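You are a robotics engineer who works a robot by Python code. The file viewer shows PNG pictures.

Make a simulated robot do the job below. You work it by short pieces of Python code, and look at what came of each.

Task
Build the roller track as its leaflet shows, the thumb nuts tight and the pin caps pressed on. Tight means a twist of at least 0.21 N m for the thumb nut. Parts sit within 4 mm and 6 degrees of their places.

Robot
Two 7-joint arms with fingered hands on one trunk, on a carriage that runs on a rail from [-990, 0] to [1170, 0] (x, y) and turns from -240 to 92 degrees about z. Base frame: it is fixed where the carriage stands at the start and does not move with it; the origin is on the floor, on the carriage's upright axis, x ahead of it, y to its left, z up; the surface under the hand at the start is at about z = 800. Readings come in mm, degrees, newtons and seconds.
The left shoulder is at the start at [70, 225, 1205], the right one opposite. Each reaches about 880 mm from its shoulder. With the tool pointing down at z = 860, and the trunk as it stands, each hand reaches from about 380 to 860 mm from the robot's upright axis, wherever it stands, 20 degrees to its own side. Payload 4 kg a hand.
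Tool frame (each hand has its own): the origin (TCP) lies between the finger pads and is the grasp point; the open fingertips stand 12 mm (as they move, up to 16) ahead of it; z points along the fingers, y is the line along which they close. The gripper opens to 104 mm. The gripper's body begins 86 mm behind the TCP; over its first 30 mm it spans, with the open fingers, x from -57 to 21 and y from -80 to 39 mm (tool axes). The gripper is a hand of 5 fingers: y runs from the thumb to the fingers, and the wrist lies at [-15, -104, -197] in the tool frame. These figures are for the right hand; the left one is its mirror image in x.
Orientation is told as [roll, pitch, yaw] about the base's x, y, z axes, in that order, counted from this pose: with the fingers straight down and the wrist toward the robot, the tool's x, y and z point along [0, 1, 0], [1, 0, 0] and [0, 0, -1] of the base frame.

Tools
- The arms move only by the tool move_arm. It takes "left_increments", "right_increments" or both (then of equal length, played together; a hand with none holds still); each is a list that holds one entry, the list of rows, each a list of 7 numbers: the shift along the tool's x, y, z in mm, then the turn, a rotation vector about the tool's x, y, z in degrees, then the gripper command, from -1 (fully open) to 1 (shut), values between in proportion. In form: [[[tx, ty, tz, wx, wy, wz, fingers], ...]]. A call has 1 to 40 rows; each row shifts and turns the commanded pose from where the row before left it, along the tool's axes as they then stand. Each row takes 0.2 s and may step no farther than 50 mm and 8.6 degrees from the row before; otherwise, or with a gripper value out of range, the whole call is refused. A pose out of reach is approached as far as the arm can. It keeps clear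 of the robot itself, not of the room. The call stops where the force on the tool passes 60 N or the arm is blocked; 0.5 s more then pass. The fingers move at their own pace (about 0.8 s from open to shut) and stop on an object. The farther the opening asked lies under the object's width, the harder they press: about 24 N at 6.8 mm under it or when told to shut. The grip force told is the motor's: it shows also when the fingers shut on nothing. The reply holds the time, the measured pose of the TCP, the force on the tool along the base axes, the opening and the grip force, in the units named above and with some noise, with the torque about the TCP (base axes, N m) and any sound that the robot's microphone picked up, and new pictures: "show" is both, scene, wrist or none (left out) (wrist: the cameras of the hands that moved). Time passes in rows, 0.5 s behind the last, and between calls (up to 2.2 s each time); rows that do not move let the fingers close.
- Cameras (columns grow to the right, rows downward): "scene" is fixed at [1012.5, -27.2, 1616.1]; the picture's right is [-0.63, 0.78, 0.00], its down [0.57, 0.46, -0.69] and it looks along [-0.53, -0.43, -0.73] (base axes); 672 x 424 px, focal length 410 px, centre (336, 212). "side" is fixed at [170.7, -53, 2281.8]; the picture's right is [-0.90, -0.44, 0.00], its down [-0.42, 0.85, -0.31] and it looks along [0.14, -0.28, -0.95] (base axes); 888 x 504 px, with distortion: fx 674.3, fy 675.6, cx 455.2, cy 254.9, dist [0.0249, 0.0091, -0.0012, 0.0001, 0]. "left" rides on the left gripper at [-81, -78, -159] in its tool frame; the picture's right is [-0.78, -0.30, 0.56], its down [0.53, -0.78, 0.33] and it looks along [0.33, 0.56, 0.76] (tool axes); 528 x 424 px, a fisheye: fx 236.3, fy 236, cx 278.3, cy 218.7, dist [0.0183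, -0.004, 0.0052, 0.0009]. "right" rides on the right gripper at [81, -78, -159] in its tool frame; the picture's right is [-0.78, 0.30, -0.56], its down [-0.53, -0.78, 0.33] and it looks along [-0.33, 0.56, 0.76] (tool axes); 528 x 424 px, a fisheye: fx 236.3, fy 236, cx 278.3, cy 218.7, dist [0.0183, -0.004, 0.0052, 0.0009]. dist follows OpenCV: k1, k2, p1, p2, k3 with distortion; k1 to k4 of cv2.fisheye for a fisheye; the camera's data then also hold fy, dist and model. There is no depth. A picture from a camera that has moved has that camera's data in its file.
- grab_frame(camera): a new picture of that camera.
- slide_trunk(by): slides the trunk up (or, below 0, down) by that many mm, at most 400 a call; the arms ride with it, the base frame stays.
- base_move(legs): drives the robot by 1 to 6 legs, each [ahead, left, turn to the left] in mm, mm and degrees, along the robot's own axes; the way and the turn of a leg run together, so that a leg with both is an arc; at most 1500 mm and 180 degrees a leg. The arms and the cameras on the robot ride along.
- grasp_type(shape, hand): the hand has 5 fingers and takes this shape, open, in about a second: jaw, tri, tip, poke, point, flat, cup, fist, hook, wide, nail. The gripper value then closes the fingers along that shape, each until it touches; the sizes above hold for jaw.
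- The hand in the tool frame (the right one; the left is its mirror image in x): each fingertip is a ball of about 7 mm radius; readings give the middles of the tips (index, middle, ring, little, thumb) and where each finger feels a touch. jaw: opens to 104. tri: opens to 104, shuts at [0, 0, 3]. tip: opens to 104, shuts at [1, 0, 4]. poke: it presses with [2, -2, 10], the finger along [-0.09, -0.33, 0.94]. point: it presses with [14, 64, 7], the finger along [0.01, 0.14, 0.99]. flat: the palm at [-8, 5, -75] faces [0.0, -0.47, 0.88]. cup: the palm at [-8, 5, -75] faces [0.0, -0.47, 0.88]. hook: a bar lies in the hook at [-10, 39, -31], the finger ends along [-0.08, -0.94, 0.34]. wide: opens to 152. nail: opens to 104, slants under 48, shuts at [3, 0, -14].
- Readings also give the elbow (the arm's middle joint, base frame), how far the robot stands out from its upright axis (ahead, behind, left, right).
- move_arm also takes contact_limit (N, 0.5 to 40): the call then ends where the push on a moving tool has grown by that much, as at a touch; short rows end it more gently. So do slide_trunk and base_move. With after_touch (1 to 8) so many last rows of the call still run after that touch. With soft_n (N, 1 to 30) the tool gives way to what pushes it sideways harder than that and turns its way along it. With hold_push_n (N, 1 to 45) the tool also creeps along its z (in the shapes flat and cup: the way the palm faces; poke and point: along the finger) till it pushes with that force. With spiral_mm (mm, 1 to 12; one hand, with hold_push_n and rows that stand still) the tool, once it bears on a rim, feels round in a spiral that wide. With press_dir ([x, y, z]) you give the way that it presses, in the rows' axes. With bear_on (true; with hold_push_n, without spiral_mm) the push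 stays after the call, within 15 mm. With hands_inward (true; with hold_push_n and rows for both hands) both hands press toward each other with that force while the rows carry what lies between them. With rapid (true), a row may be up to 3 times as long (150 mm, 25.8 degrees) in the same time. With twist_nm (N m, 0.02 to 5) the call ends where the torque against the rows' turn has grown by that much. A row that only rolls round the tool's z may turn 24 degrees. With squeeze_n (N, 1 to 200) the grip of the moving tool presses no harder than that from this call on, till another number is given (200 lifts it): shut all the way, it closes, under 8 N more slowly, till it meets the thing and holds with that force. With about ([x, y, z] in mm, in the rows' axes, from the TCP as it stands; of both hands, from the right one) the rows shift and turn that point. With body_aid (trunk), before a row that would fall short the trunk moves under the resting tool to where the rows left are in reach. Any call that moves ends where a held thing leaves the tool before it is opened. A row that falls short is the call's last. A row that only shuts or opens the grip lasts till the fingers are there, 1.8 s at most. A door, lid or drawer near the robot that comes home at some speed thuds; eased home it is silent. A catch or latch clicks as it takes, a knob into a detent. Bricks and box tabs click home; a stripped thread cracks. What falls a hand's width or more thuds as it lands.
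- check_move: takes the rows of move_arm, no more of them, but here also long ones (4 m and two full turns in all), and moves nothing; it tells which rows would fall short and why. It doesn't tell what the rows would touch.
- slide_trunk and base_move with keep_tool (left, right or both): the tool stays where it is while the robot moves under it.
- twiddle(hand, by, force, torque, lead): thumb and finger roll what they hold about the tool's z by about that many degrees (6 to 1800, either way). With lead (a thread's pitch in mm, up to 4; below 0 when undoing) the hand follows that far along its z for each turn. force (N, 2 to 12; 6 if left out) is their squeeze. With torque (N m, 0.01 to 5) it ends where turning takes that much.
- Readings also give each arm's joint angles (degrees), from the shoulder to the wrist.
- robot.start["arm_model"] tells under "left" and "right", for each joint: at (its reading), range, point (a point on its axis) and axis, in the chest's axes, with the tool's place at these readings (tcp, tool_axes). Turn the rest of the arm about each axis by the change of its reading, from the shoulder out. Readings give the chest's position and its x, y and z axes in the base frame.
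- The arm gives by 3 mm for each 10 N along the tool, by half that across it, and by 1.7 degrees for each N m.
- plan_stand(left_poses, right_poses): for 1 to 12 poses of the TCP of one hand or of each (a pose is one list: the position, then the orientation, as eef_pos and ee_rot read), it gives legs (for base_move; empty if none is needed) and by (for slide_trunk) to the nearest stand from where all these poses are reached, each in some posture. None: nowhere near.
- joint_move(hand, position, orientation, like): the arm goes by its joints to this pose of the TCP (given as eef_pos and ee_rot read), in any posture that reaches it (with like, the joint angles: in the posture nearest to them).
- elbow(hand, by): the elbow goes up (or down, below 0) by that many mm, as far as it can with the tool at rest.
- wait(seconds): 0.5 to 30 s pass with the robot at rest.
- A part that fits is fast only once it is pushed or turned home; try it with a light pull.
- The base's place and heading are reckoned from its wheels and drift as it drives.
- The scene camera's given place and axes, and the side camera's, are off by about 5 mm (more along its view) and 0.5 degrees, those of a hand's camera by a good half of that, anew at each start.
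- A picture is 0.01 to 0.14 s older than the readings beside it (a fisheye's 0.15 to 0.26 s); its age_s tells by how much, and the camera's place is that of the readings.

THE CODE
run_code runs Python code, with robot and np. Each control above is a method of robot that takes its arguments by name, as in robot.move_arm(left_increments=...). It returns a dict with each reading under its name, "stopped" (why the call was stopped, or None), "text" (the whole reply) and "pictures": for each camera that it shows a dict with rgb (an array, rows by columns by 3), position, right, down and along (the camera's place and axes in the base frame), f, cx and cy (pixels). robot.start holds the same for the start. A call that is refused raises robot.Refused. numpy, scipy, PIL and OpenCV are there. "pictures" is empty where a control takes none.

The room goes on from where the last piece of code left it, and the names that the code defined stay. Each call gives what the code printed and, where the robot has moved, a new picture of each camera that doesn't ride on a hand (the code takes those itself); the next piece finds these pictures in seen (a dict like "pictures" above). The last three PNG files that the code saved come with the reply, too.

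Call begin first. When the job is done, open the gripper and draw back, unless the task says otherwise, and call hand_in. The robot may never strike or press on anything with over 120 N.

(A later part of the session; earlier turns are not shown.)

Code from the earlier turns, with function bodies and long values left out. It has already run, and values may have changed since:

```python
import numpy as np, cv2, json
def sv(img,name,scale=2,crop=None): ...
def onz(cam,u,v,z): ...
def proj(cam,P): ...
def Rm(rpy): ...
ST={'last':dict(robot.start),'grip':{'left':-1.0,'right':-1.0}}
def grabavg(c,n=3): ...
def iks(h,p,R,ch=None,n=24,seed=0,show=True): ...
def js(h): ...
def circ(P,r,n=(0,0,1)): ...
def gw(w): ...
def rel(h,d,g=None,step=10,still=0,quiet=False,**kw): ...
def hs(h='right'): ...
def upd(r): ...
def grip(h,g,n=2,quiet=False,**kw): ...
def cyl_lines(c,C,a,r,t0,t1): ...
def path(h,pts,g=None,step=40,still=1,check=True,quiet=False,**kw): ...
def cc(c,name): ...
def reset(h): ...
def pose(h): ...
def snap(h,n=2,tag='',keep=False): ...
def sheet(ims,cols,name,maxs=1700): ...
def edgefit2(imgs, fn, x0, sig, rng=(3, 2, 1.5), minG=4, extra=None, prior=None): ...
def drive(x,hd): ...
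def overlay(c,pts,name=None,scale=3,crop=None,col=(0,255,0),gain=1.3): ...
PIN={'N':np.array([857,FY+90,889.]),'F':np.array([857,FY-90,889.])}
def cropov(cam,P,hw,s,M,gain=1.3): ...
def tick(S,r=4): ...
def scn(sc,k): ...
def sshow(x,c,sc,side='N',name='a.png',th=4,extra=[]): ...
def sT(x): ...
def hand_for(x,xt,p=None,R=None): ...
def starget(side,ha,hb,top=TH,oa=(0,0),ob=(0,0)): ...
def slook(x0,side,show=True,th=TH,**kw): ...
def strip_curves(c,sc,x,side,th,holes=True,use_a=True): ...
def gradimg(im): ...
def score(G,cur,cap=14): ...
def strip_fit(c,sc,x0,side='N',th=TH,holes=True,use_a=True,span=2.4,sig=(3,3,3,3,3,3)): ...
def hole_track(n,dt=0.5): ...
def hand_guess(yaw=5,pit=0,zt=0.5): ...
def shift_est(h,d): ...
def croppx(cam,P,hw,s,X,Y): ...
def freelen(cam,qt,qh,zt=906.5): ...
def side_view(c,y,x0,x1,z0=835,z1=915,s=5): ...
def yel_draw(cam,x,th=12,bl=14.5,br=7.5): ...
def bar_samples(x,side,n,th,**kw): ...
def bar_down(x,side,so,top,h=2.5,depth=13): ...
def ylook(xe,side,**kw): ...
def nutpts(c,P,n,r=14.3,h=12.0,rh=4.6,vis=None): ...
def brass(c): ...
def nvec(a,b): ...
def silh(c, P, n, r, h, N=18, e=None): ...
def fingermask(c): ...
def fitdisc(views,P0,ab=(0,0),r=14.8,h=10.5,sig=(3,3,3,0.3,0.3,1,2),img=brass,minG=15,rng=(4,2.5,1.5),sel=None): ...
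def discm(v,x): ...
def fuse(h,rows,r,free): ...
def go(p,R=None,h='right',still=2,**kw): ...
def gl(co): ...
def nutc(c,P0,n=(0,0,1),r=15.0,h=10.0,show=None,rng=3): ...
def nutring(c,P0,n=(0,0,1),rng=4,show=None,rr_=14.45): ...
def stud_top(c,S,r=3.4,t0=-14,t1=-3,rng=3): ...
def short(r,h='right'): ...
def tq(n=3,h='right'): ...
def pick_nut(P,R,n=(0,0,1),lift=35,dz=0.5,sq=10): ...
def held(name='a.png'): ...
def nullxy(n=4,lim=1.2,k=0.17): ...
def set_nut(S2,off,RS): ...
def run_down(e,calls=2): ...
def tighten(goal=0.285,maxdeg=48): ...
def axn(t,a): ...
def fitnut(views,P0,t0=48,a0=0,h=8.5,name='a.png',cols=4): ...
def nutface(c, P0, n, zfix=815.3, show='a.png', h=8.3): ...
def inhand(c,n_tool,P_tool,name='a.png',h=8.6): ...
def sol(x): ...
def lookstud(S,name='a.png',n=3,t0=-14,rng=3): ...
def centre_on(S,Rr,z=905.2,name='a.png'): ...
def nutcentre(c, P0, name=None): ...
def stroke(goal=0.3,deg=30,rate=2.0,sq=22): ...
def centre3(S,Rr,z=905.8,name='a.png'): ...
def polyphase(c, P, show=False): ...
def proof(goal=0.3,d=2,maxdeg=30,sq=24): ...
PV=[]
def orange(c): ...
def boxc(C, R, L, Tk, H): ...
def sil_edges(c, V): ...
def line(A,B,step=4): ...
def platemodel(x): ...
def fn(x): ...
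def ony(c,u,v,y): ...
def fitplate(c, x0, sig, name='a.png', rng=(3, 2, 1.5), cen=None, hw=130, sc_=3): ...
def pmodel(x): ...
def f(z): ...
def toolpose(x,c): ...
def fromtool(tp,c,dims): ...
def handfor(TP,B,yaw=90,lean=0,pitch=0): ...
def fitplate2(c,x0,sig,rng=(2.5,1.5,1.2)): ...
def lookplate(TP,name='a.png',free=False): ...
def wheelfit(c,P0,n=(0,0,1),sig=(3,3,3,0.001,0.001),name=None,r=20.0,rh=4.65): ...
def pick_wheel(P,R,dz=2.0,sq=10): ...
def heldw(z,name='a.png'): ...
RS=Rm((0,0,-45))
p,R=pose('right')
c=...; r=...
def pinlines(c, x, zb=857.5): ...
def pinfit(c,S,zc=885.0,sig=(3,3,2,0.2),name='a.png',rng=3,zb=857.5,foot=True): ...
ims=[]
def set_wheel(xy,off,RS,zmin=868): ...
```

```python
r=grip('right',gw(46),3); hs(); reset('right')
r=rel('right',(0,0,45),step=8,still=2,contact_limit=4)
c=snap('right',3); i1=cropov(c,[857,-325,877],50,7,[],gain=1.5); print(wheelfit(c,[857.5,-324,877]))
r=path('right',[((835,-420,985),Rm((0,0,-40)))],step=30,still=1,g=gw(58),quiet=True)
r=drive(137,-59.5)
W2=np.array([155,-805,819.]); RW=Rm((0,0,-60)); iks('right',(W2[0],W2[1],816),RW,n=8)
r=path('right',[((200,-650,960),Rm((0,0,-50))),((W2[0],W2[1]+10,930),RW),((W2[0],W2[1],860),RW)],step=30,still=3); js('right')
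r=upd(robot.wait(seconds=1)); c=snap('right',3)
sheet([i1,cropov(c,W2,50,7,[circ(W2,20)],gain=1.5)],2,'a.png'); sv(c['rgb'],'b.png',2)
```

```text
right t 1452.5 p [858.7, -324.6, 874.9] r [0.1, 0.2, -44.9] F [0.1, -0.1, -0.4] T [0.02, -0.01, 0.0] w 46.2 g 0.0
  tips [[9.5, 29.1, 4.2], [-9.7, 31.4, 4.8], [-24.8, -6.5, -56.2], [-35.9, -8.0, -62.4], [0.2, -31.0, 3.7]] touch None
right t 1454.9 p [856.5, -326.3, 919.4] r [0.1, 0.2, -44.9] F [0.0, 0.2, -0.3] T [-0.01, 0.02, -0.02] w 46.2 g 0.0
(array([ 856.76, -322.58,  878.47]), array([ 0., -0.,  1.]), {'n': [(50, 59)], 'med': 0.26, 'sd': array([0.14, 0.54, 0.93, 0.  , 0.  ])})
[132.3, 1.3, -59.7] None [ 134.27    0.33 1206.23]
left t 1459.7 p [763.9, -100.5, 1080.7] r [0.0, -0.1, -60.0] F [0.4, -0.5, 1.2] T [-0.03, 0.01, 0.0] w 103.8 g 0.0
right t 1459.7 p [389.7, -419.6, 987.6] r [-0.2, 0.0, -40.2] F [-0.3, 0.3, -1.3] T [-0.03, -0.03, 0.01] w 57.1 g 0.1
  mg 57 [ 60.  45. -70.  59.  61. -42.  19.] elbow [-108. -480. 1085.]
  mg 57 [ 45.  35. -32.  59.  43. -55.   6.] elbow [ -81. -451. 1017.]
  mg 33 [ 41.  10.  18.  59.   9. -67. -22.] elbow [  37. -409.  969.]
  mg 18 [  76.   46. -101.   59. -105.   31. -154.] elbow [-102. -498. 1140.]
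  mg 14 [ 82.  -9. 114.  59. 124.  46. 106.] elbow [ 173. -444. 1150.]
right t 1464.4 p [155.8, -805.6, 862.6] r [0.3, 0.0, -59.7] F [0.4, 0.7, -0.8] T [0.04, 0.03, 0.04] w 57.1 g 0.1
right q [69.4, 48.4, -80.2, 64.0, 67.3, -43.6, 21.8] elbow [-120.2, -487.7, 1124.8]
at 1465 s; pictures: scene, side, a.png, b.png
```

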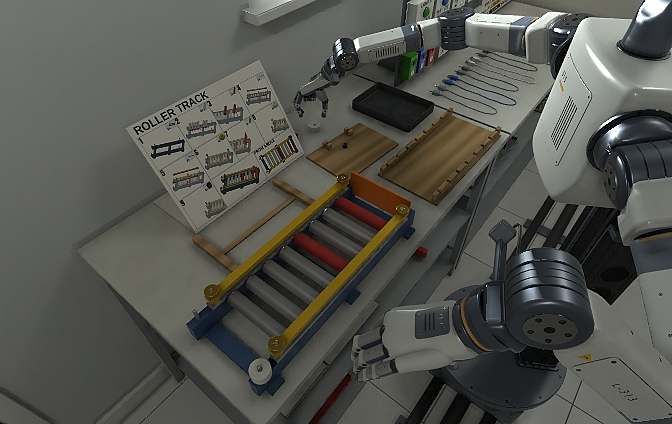

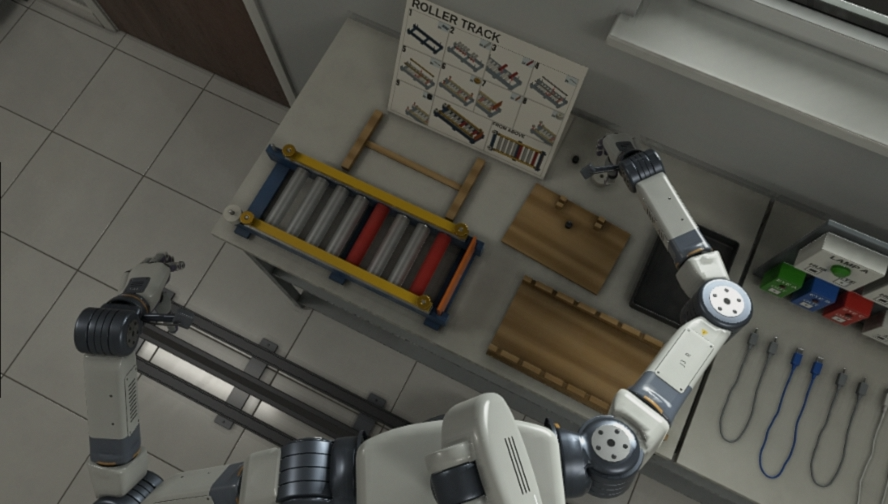

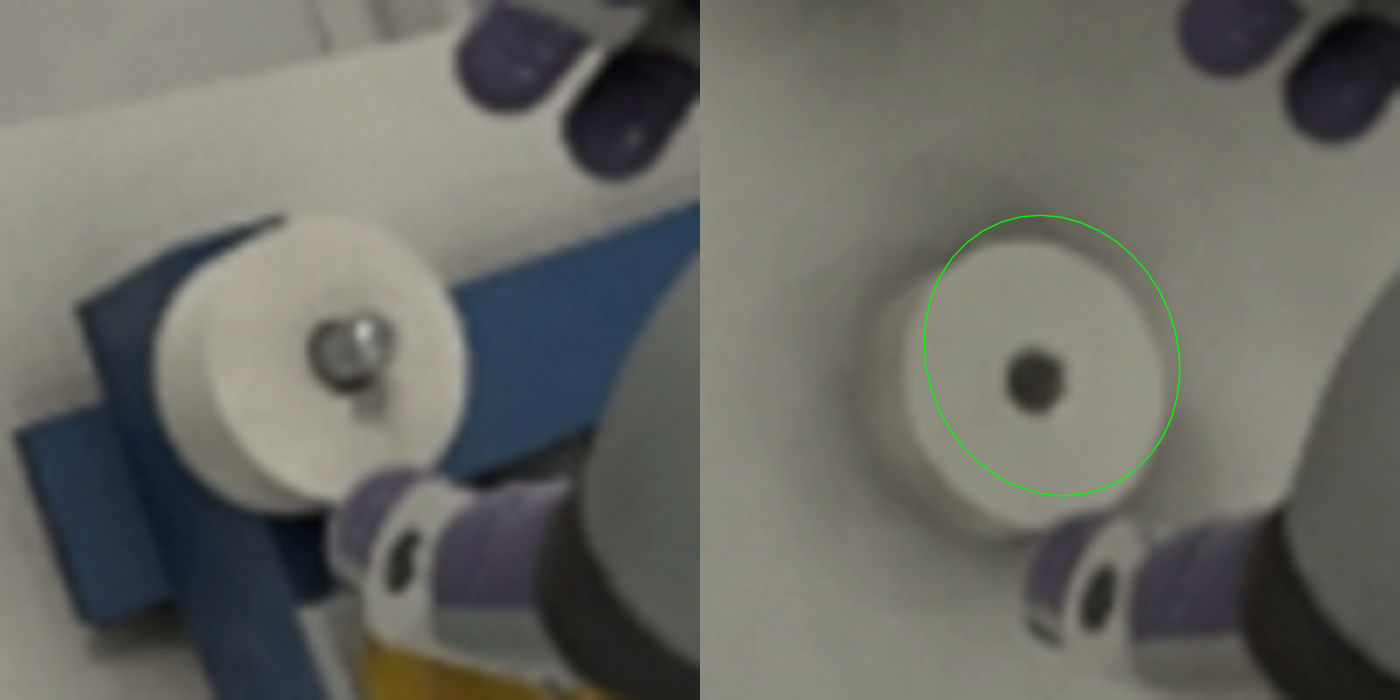

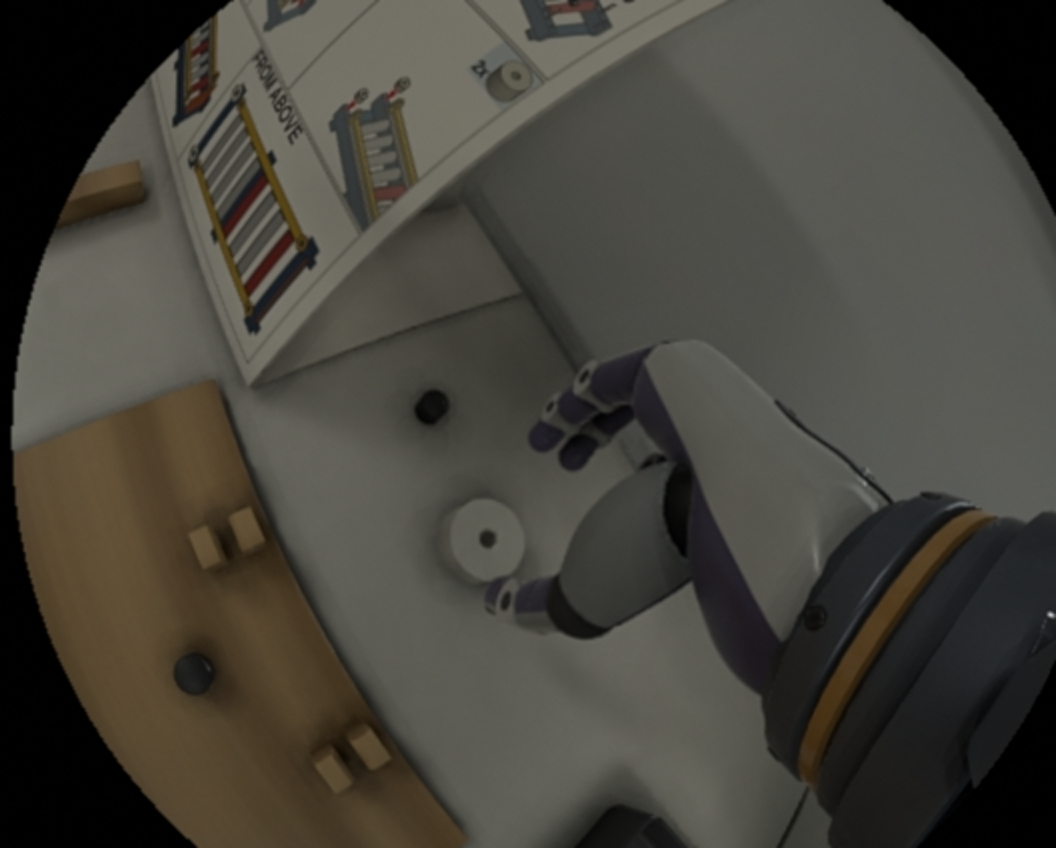

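```python
P0=onz(c,*croppx(c,W2,50,7,1035-700,381),818.5); P,n,info=wheelfit(c,P0,sig=(3,3,0.01,.001,.001)); print(P,info)
ew=pick_wheel(P,RW)
```

```text
[ 153.34 -800.36  818.5 ] {'n': [(59, 59)], 'med': 0.11, 'sd': array([0.08, 0.07, 0.01, 0.  , 0.  ])}
in tool [-1.01  0.51 -3.  ] {'n': [(52, 59)], 'med': 0.18, 'sd': array([0.1 , 0.3 , 0.44, 0.  , 0.  ])}
right t 1470.9 p [151.2, -801.3, 813.6] r [-0.3, -0.1, -60.1] F [0.5, 0.3, 0.1] T [-0.01, -0.03, 0.0] w 30.6 g 9.2
  tips [[9.9, 21.2, 4.8], [-8.6, 21.1, 2.8], [-25.3, -6.7, -59.7], [-36.9, -7.7, -65.2], [0.3, -24.4, 2.9]] touch [[8.3, 16.7, 3.1], [-6.5, 16.1, 2.9], None, None, [0.3, -20.6, 3.6]]
right t 1472.2 p [151.8, -802.7, 845.5] r [-0.3, 0.0, -60.1] F [-0.2, -0.2, -0.5] T [0.02, -0.02, -0.03] w 29.0 g 10.0
  tips [[9.2, 20.8, 4.5], [-8.6, 20.9, 3.4], [-25.5, -3.9, -65.8], [-36.9, -5.7, -69.4], [0.3, -24.4, 2.9]] touch [[7.1, 16.8, 5.8], [-5.9, 15.2, 3.2], None, None, [0.8, -20.3, 3.6]]
wheel in tool [ 0.97 -0.46 -3.1 ] tilt [-0.13 -2.36] [(48, 59)] 0.19 [0.11 0.35 0.49 0.02 0.01]
at 1472 s; pictures: scene, side, a.png
```

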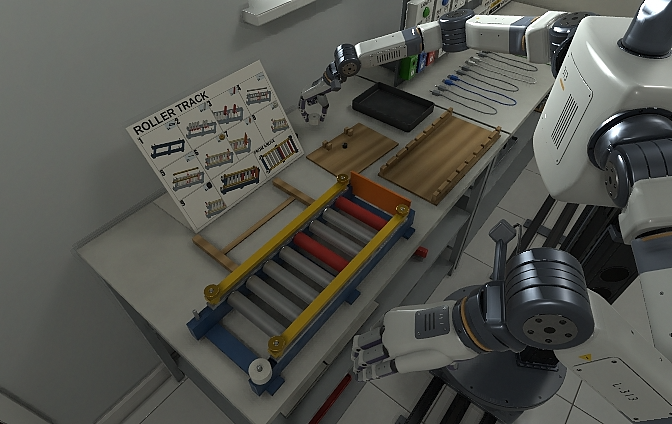

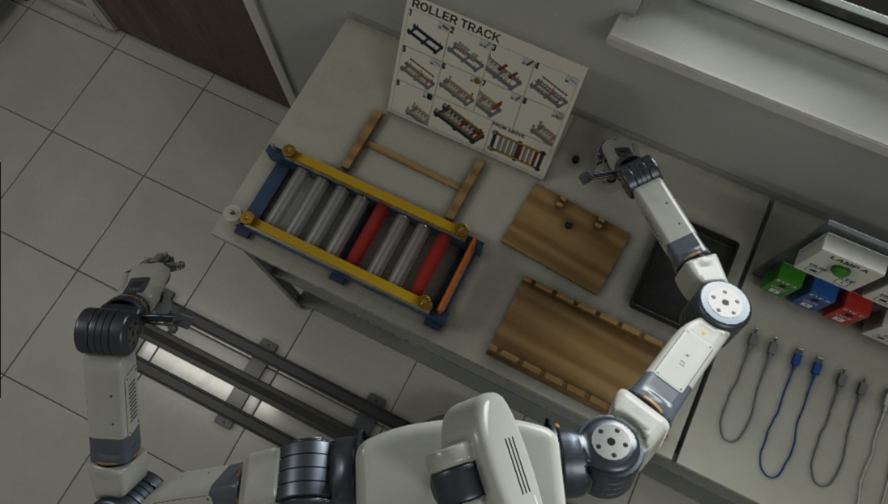

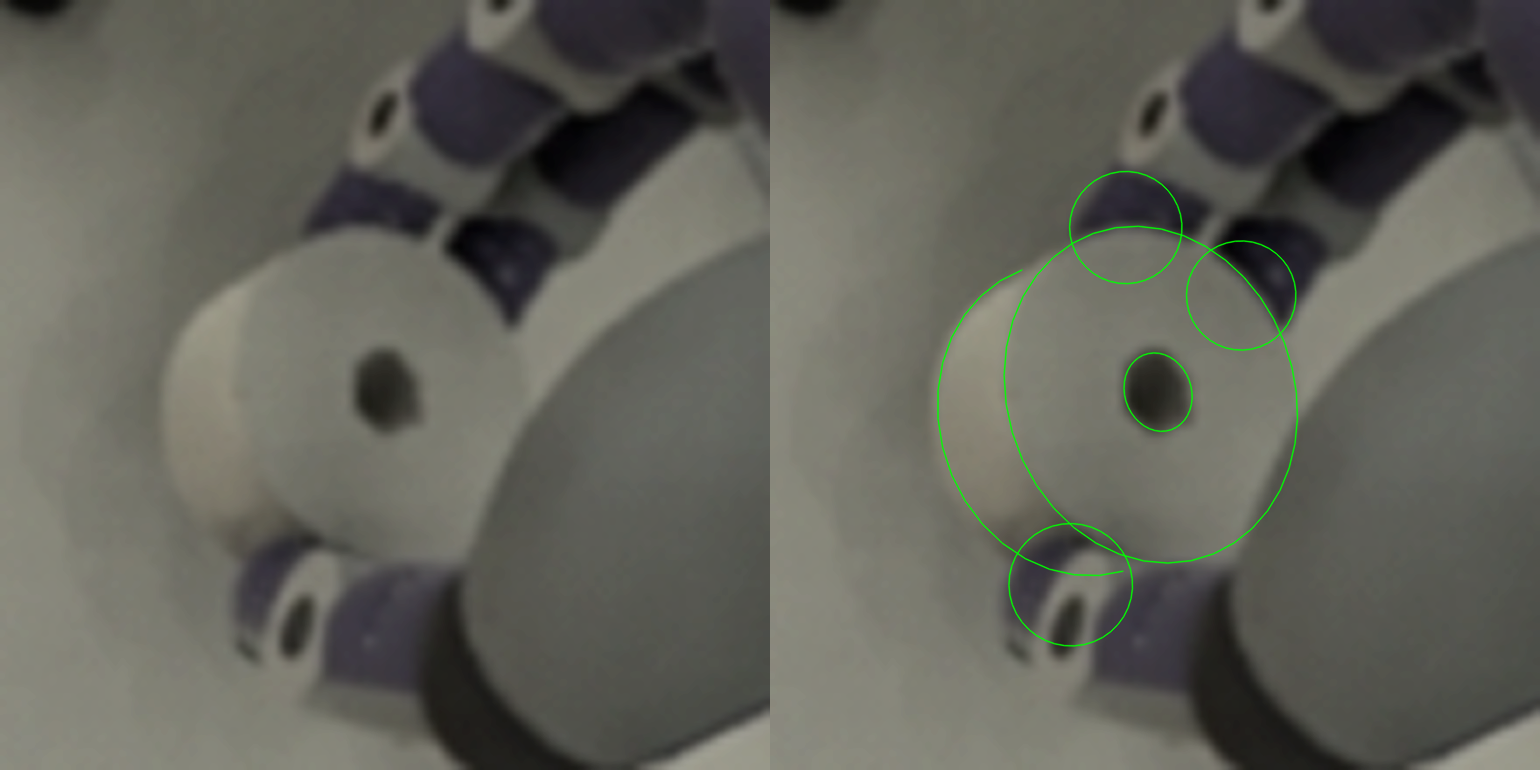

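```python
CV=[snap('right',3)]
r=path('right',[((152,-770,890),RW)],step=30,still=3,quiet=True); CV.append(snap('right',3))
r=path('right',[((170,-660,960),RS),((415,-506,975),RS)],step=35,still=1); js('right'); hs()
if r is not None and ST['last']['right_elbow'][2]>1040:
    r=drive(580,-59.5); hs()
    S=PIN['F']
    r=path('right',[((S[0],S[1],975),RS),((S[0],S[1],948),RS)],step=20,still=3); js('right')
    c=snap('right',3); x,_=pinfit(c,S,zc=884.5,sig=(3,3,0.5,0.1),rng=4); ew=heldw(-3,'b.png')
```

```text
right t 1476.7 p [412.4, -508.0, 974.8] r [0.2, 0.1, -45.2] F [0.0, -0.4, 0.5] T [0.01, 0.0, 0.01] w 29.0 g 10.4
right q [79.3, 26.0, -82.4, 101.6, 48.9, -76.2, 62.5] elbow [16.5, -509.5, 1147.6]
  tips [[9.5, 20.4, 3.6], [-9.2, 20.3, 4.0], [-25.7, -4.5, -65.6], [-36.9, -5.7, -69.4], [0.3, -24.4, 2.9]] touch [[8.0, 16.0, 3.8], [-6.9, 14.8, 4.1], None, None, [1.5, -20.5, 3.2]]
[581.8, 0.5, -59.8] None [ 581.67   -1.03 1203.23]
left t 1479.5 p [1213.2, -101.7, 1081.5] r [0.1, -0.1, -60.0] F [0.1, -0.6, 0.0] T [0.0, -0.01, 0.0] w 103.8 g 0.3
right t 1479.5 p [862.3, -508.7, 974.2] r [0.3, 0.1, -45.2] F [0.8, -0.3, -0.6] T [0.0, -0.03, 0.01] w 29.0 g 9.9
  tips [[9.5, 20.4, 3.6], [-9.2, 20.3, 4.0], [-25.7, -4.5, -65.6], [-36.9, -5.7, -69.4], [0.3, -24.4, 2.9]] touch [[8.3, 16.5, 3.7], [-6.0, 14.6, 4.3], None, None, [1.3, -20.2, 3.6]]
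right t 1481.6 p [856.9, -506.7, 949.0] r [0.2, 0.1, -45.2] F [0.6, -0.7, 0.4] T [0.03, 0.0, -0.05] w 28.2 g 10.3
right q [76.5, 27.2, -83.5, 102.6, 45.8, -74.6, 63.6] elbow [455.7, -505.7, 1130.8]
pin [ 855.84 -505.39  884.62    4.12] {'n': [(38, 44)], 'med': 0.18, 'sd': array([0.1 , 0.39, 0.52, 0.1 ])}
wheel in tool [ 0.51 -0.5  -2.98] tilt [-3.58 -1.57] [(50, 59)] 0.19 [0.07 0.32 0.45 0.02 0.02]
at 1482 s; pictures: scene, side, a.png, b.png
```

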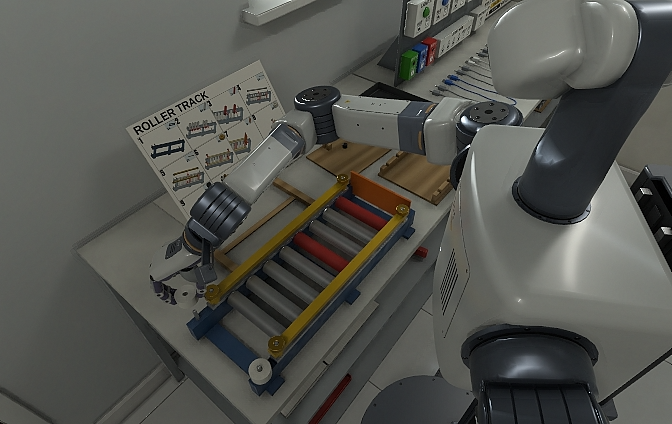

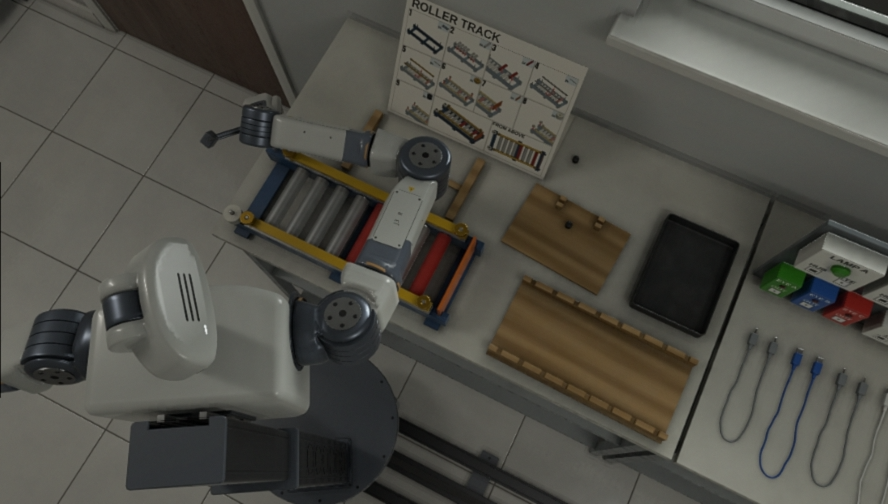

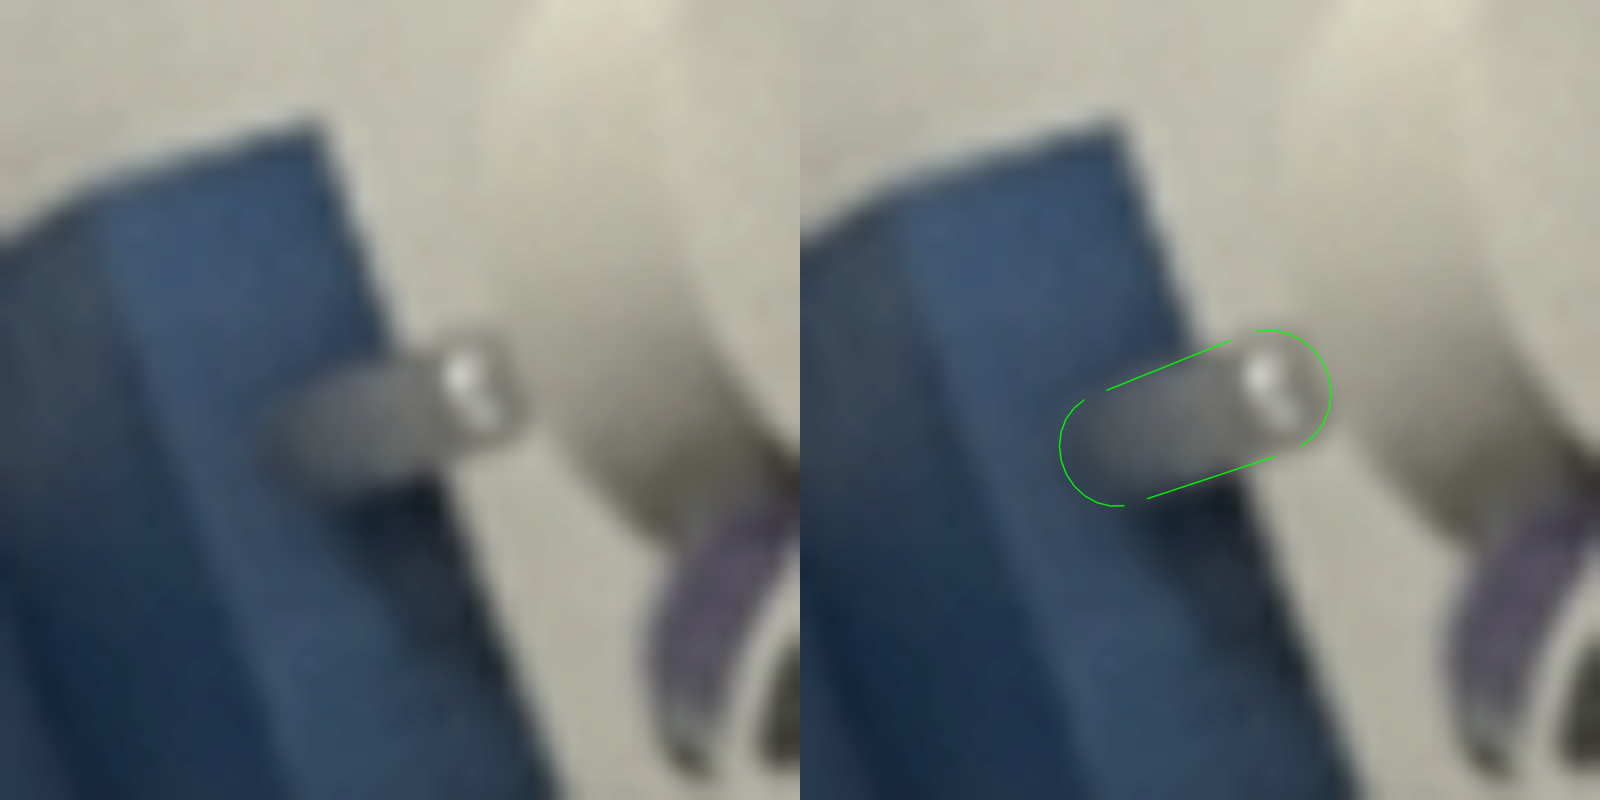

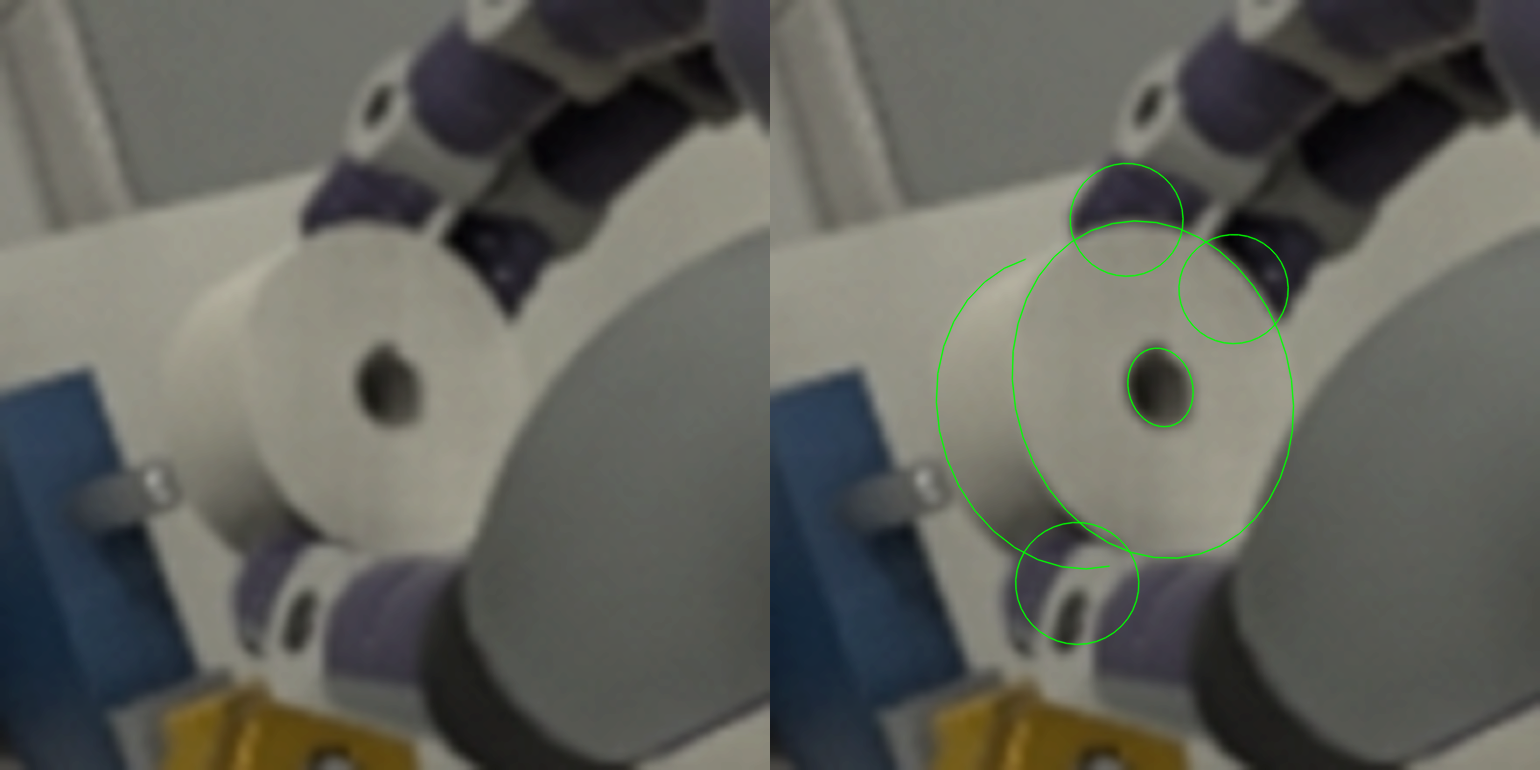

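```python
ew=set_wheel((856.3,-504.6),(1.4,-0.1),RS); js('right'); p,R=pose('right'); print(p+R@ew)
```

```text
z [ 855.99 -505.83  873.53] F [1.59 1.09 0.67] True
  tips [[9.5, 20.4, 3.6], [-8.1, 19.9, 3.8], [-25.7, -4.5, -65.6], [-36.9, -5.7, -69.4], [-0.6, -25.7, 3.2]] touch [[8.3, 16.8, 4.0], [-5.6, 15.9, 3.3], None, None, [1.3, -19.9, 3.1]]
 null [0.79 0.59 0.61]
z [ 855.89 -505.93  873.33] F [ 0.41 -0.21  0.99] True
  tips [[9.5, 20.4, 3.6], [-8.1, 19.9, 3.8], [-25.7, -4.5, -65.6], [-36.9, -5.7, -69.4], [-0.8, -25.1, 3.7]] touch [[8.1, 15.9, 4.1], [-5.5, 15.0, 4.3], None, None, [0.6, -19.8, 3.0]]
wheel in tool [ 1.12 -0.84 -3.27] tilt [-4.54 -4.01] [(40, 59)] 0.23 [0.12 0.66 0.94 0.02 0.02]
right q [70.0, 26.5, -87.3, 99.1, 38.1, -68.5, 64.8] elbow [456.8, -493.2, 1096.8]
[ 856.09 -504.53  876.59]
at 1493 s; pictures: scene, side, a.png
```

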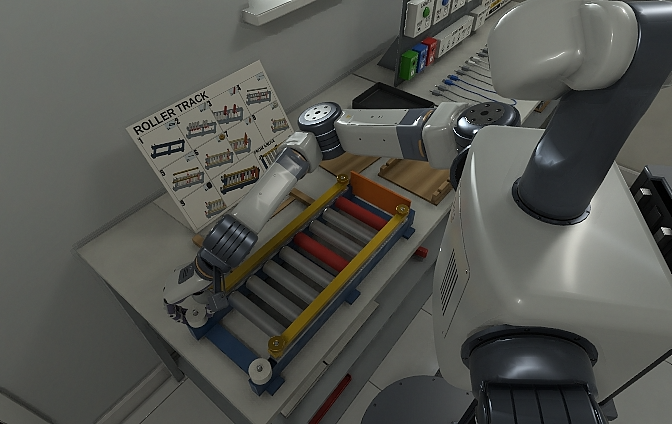

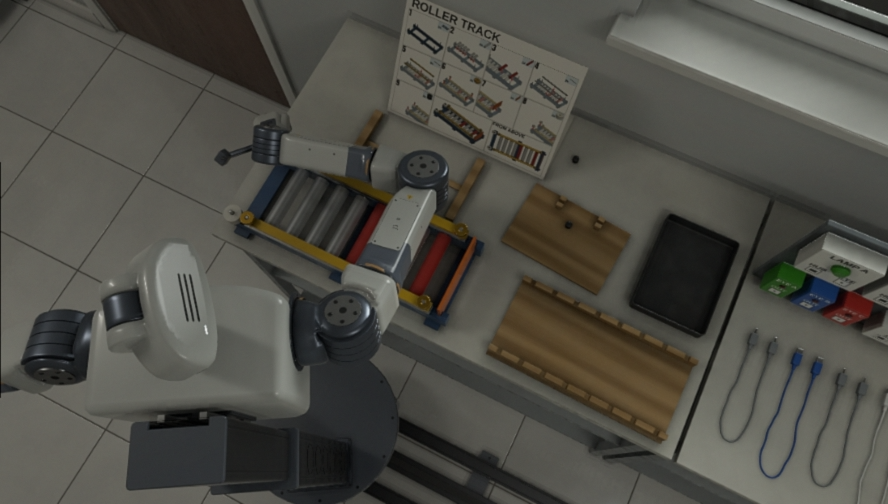

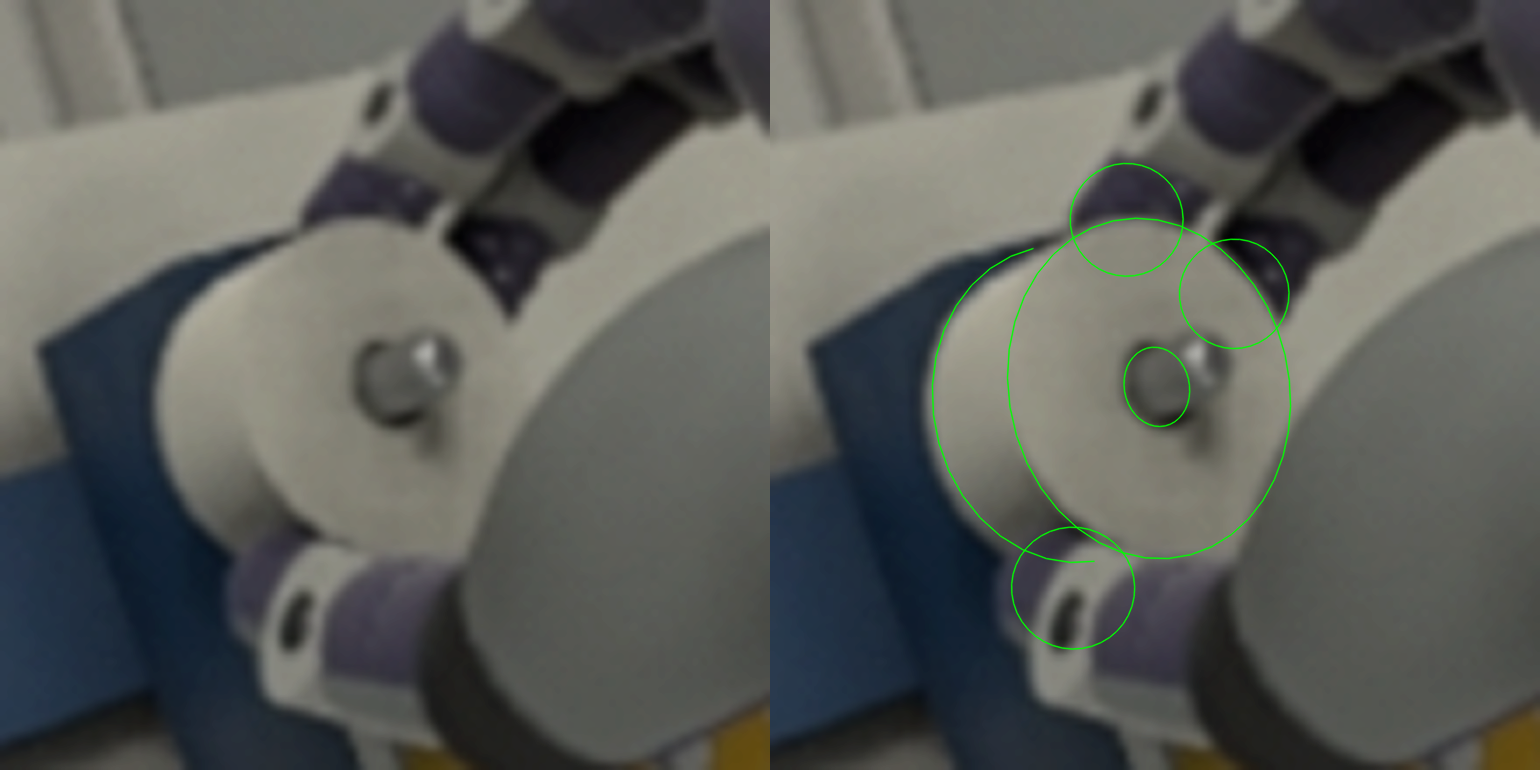

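```python
import inspect
print(pose('right'))
```

```text
(array([ 855.89, -505.93,  873.33]), array([[ 0.7 ,  0.71, -0.  ],
       [ 0.71, -0.7 , -0.  ],
       [-0.01, -0.  , -1.  ]]))
at 1493 s; pictures: none, as the robot has not moved
```

```python
r=grip('right',gw(46),3); reset('right'); hs()
r=rel('right',(0,0,45),step=6,contact_limit=4,still=1); hs()
c=snap('right',3); sv(c['rgb'],'a.png',3)
```

```text
right t 1495.1 p [855.4, -506.5, 872.4] r [-0.3, 0.0, -44.7] F [-0.4, 0.5, -0.9] T [0.02, -0.02, 0.0] w 46.3 g 0.0
  tips [[8.3, 29.9, 4.0], [-8.5, 30.1, 3.6], [-24.8, -6.9, -55.6], [-35.0, -9.2, -62.4], [0.0, -31.5, 3.6]] touch None
right t 1497.3 p [856.8, -506.5, 918.0] r [-0.3, 0.1, -44.7] F [-0.7, 0.2, 0.3] T [0.01, 0.0, 0.03] w 46.3 g 0.0
  tips [[8.3, 29.9, 4.0], [-8.5, 30.1, 3.6], [-24.3, -7.1, -54.6], [-35.2, -8.3, -61.9], [0.0, -31.5, 3.6]] touch None
at 1497 s; pictures: scene, side, a.png
```

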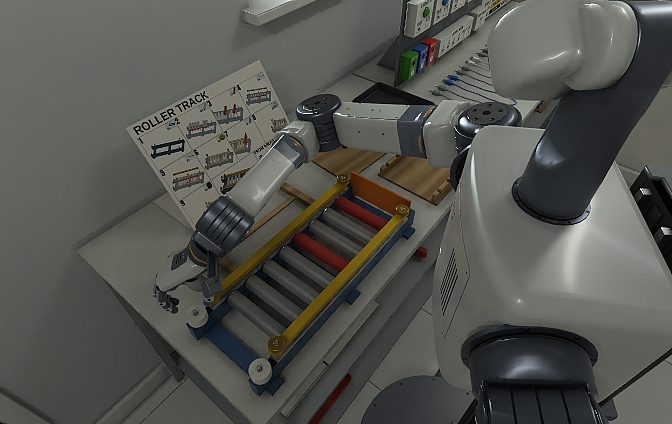

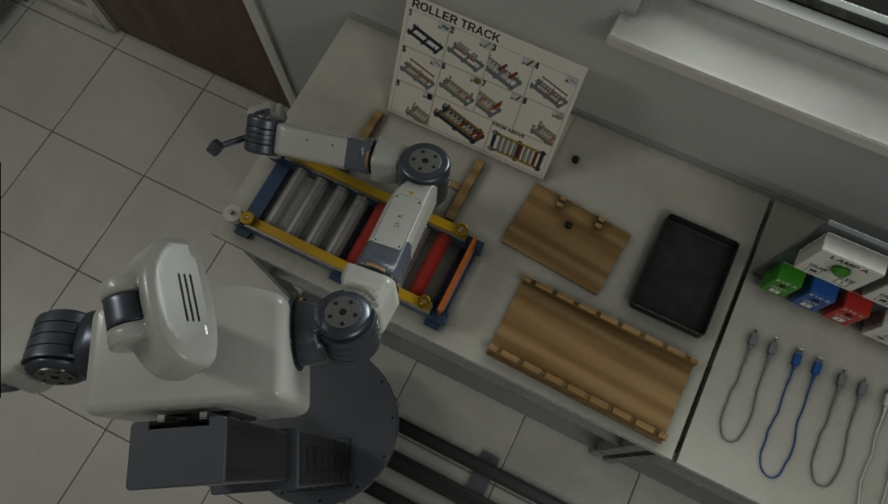

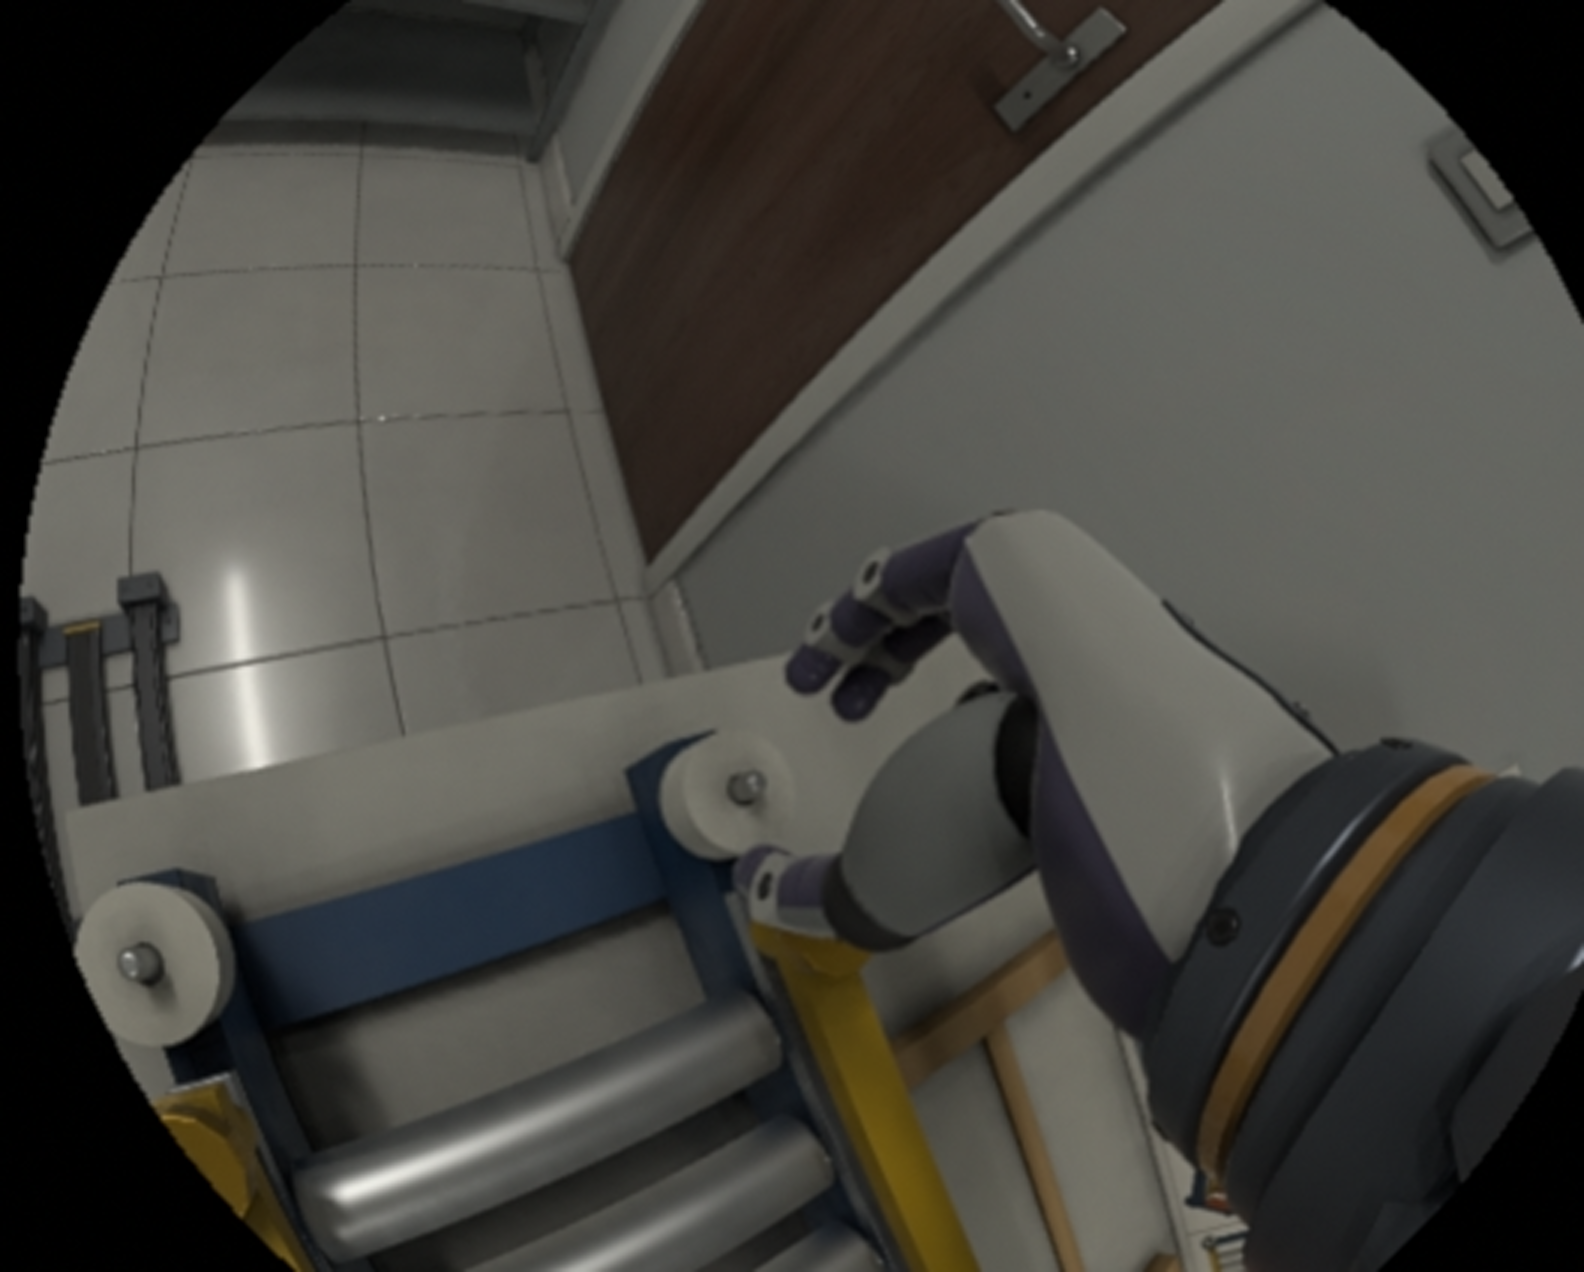

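```python
go((856,-506,985),Rm((0,0,-45)),step=20); go((835,-420,985),Rm((0,0,-45)),step=25); hs(); js('right')
```

```text
  tips [[8.3, 29.9, 4.0], [-8.5, 30.1, 3.6], [-24.3, -7.1, -54.6], [-35.2, -8.3, -61.9], [0.0, -31.5, 3.6]] touch None
right q [79.0, 25.3, -81.8, 118.2, 46.8, -88.1, 75.2] elbow [470.3, -508.9, 1141.7]
at 1501 s; pictures: scene, side
```

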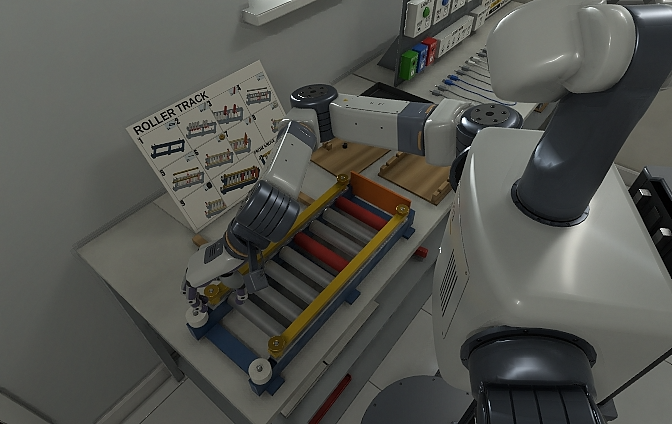

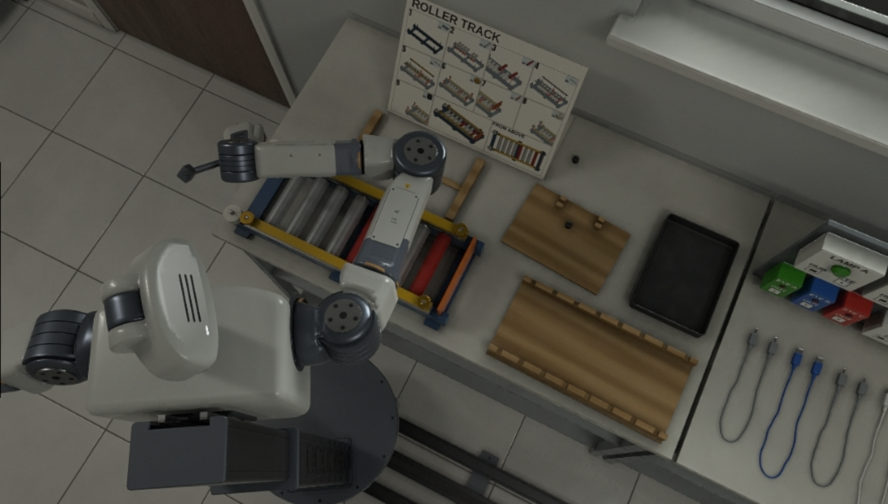

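```python
drive(137,-59.5); js('right')
upd(robot.grasp_type(shape='tip',hand='right')); reset('right'); ST['grip']['right']=-1
grip('right',gw(40),2)
c=cc(grabavg('side',4),'side'); 
P1=np.array([173,-660,815.]);P2=np.array([226,-825,808.])
s=cc(grabavg('scene',4),'scene')
sheet([cropov(c,P1,30,10,[],gain=1.6),cropov(c,P2,30,10,[],gain=1.6),cropov(s,P1,30,10,[],gain=1.6),cropov(s,P2,30,10,[],gain=1.6)],2,'a.png')
print(pose('right'))
```

```text
[127.1, -0.6, -60.4] None [ 129.77    1.73 1200.53]
left t 1503.8 p [759.2, -104.0, 1080.9] r [0.1, 0.0, -60.4] F [-0.1, -0.4, -0.1] T [0.03, -0.02, 0.02] w 103.8 g 0.0
right t 1503.8 p [378.6, -420.6, 985.6] r [0.3, -0.2, -45.6] F [-1.1, 0.0, 0.2] T [-0.02, -0.01, 0.0] w 46.3 g 0.1
right q [79.0, 25.3, -81.8, 118.2, 46.8, -88.2, 75.2] elbow [11.9, -502.1, 1141.2]
right t 1506.6 p [379.2, -421.8, 984.6] r [0.3, -0.2, -45.6] F [0.3, 0.3, 0.3] T [0.0, 0.0, -0.03] w 40.5 g 0.0
(array([ 379.42, -421.06,  984.13]), array([[ 0.71,  0.7 ,  0.01],
       [ 0.7 , -0.71,  0.  ],
       [ 0.01,  0.  , -1.  ]]))
at 1507 s; pictures: scene, side, a.png
```

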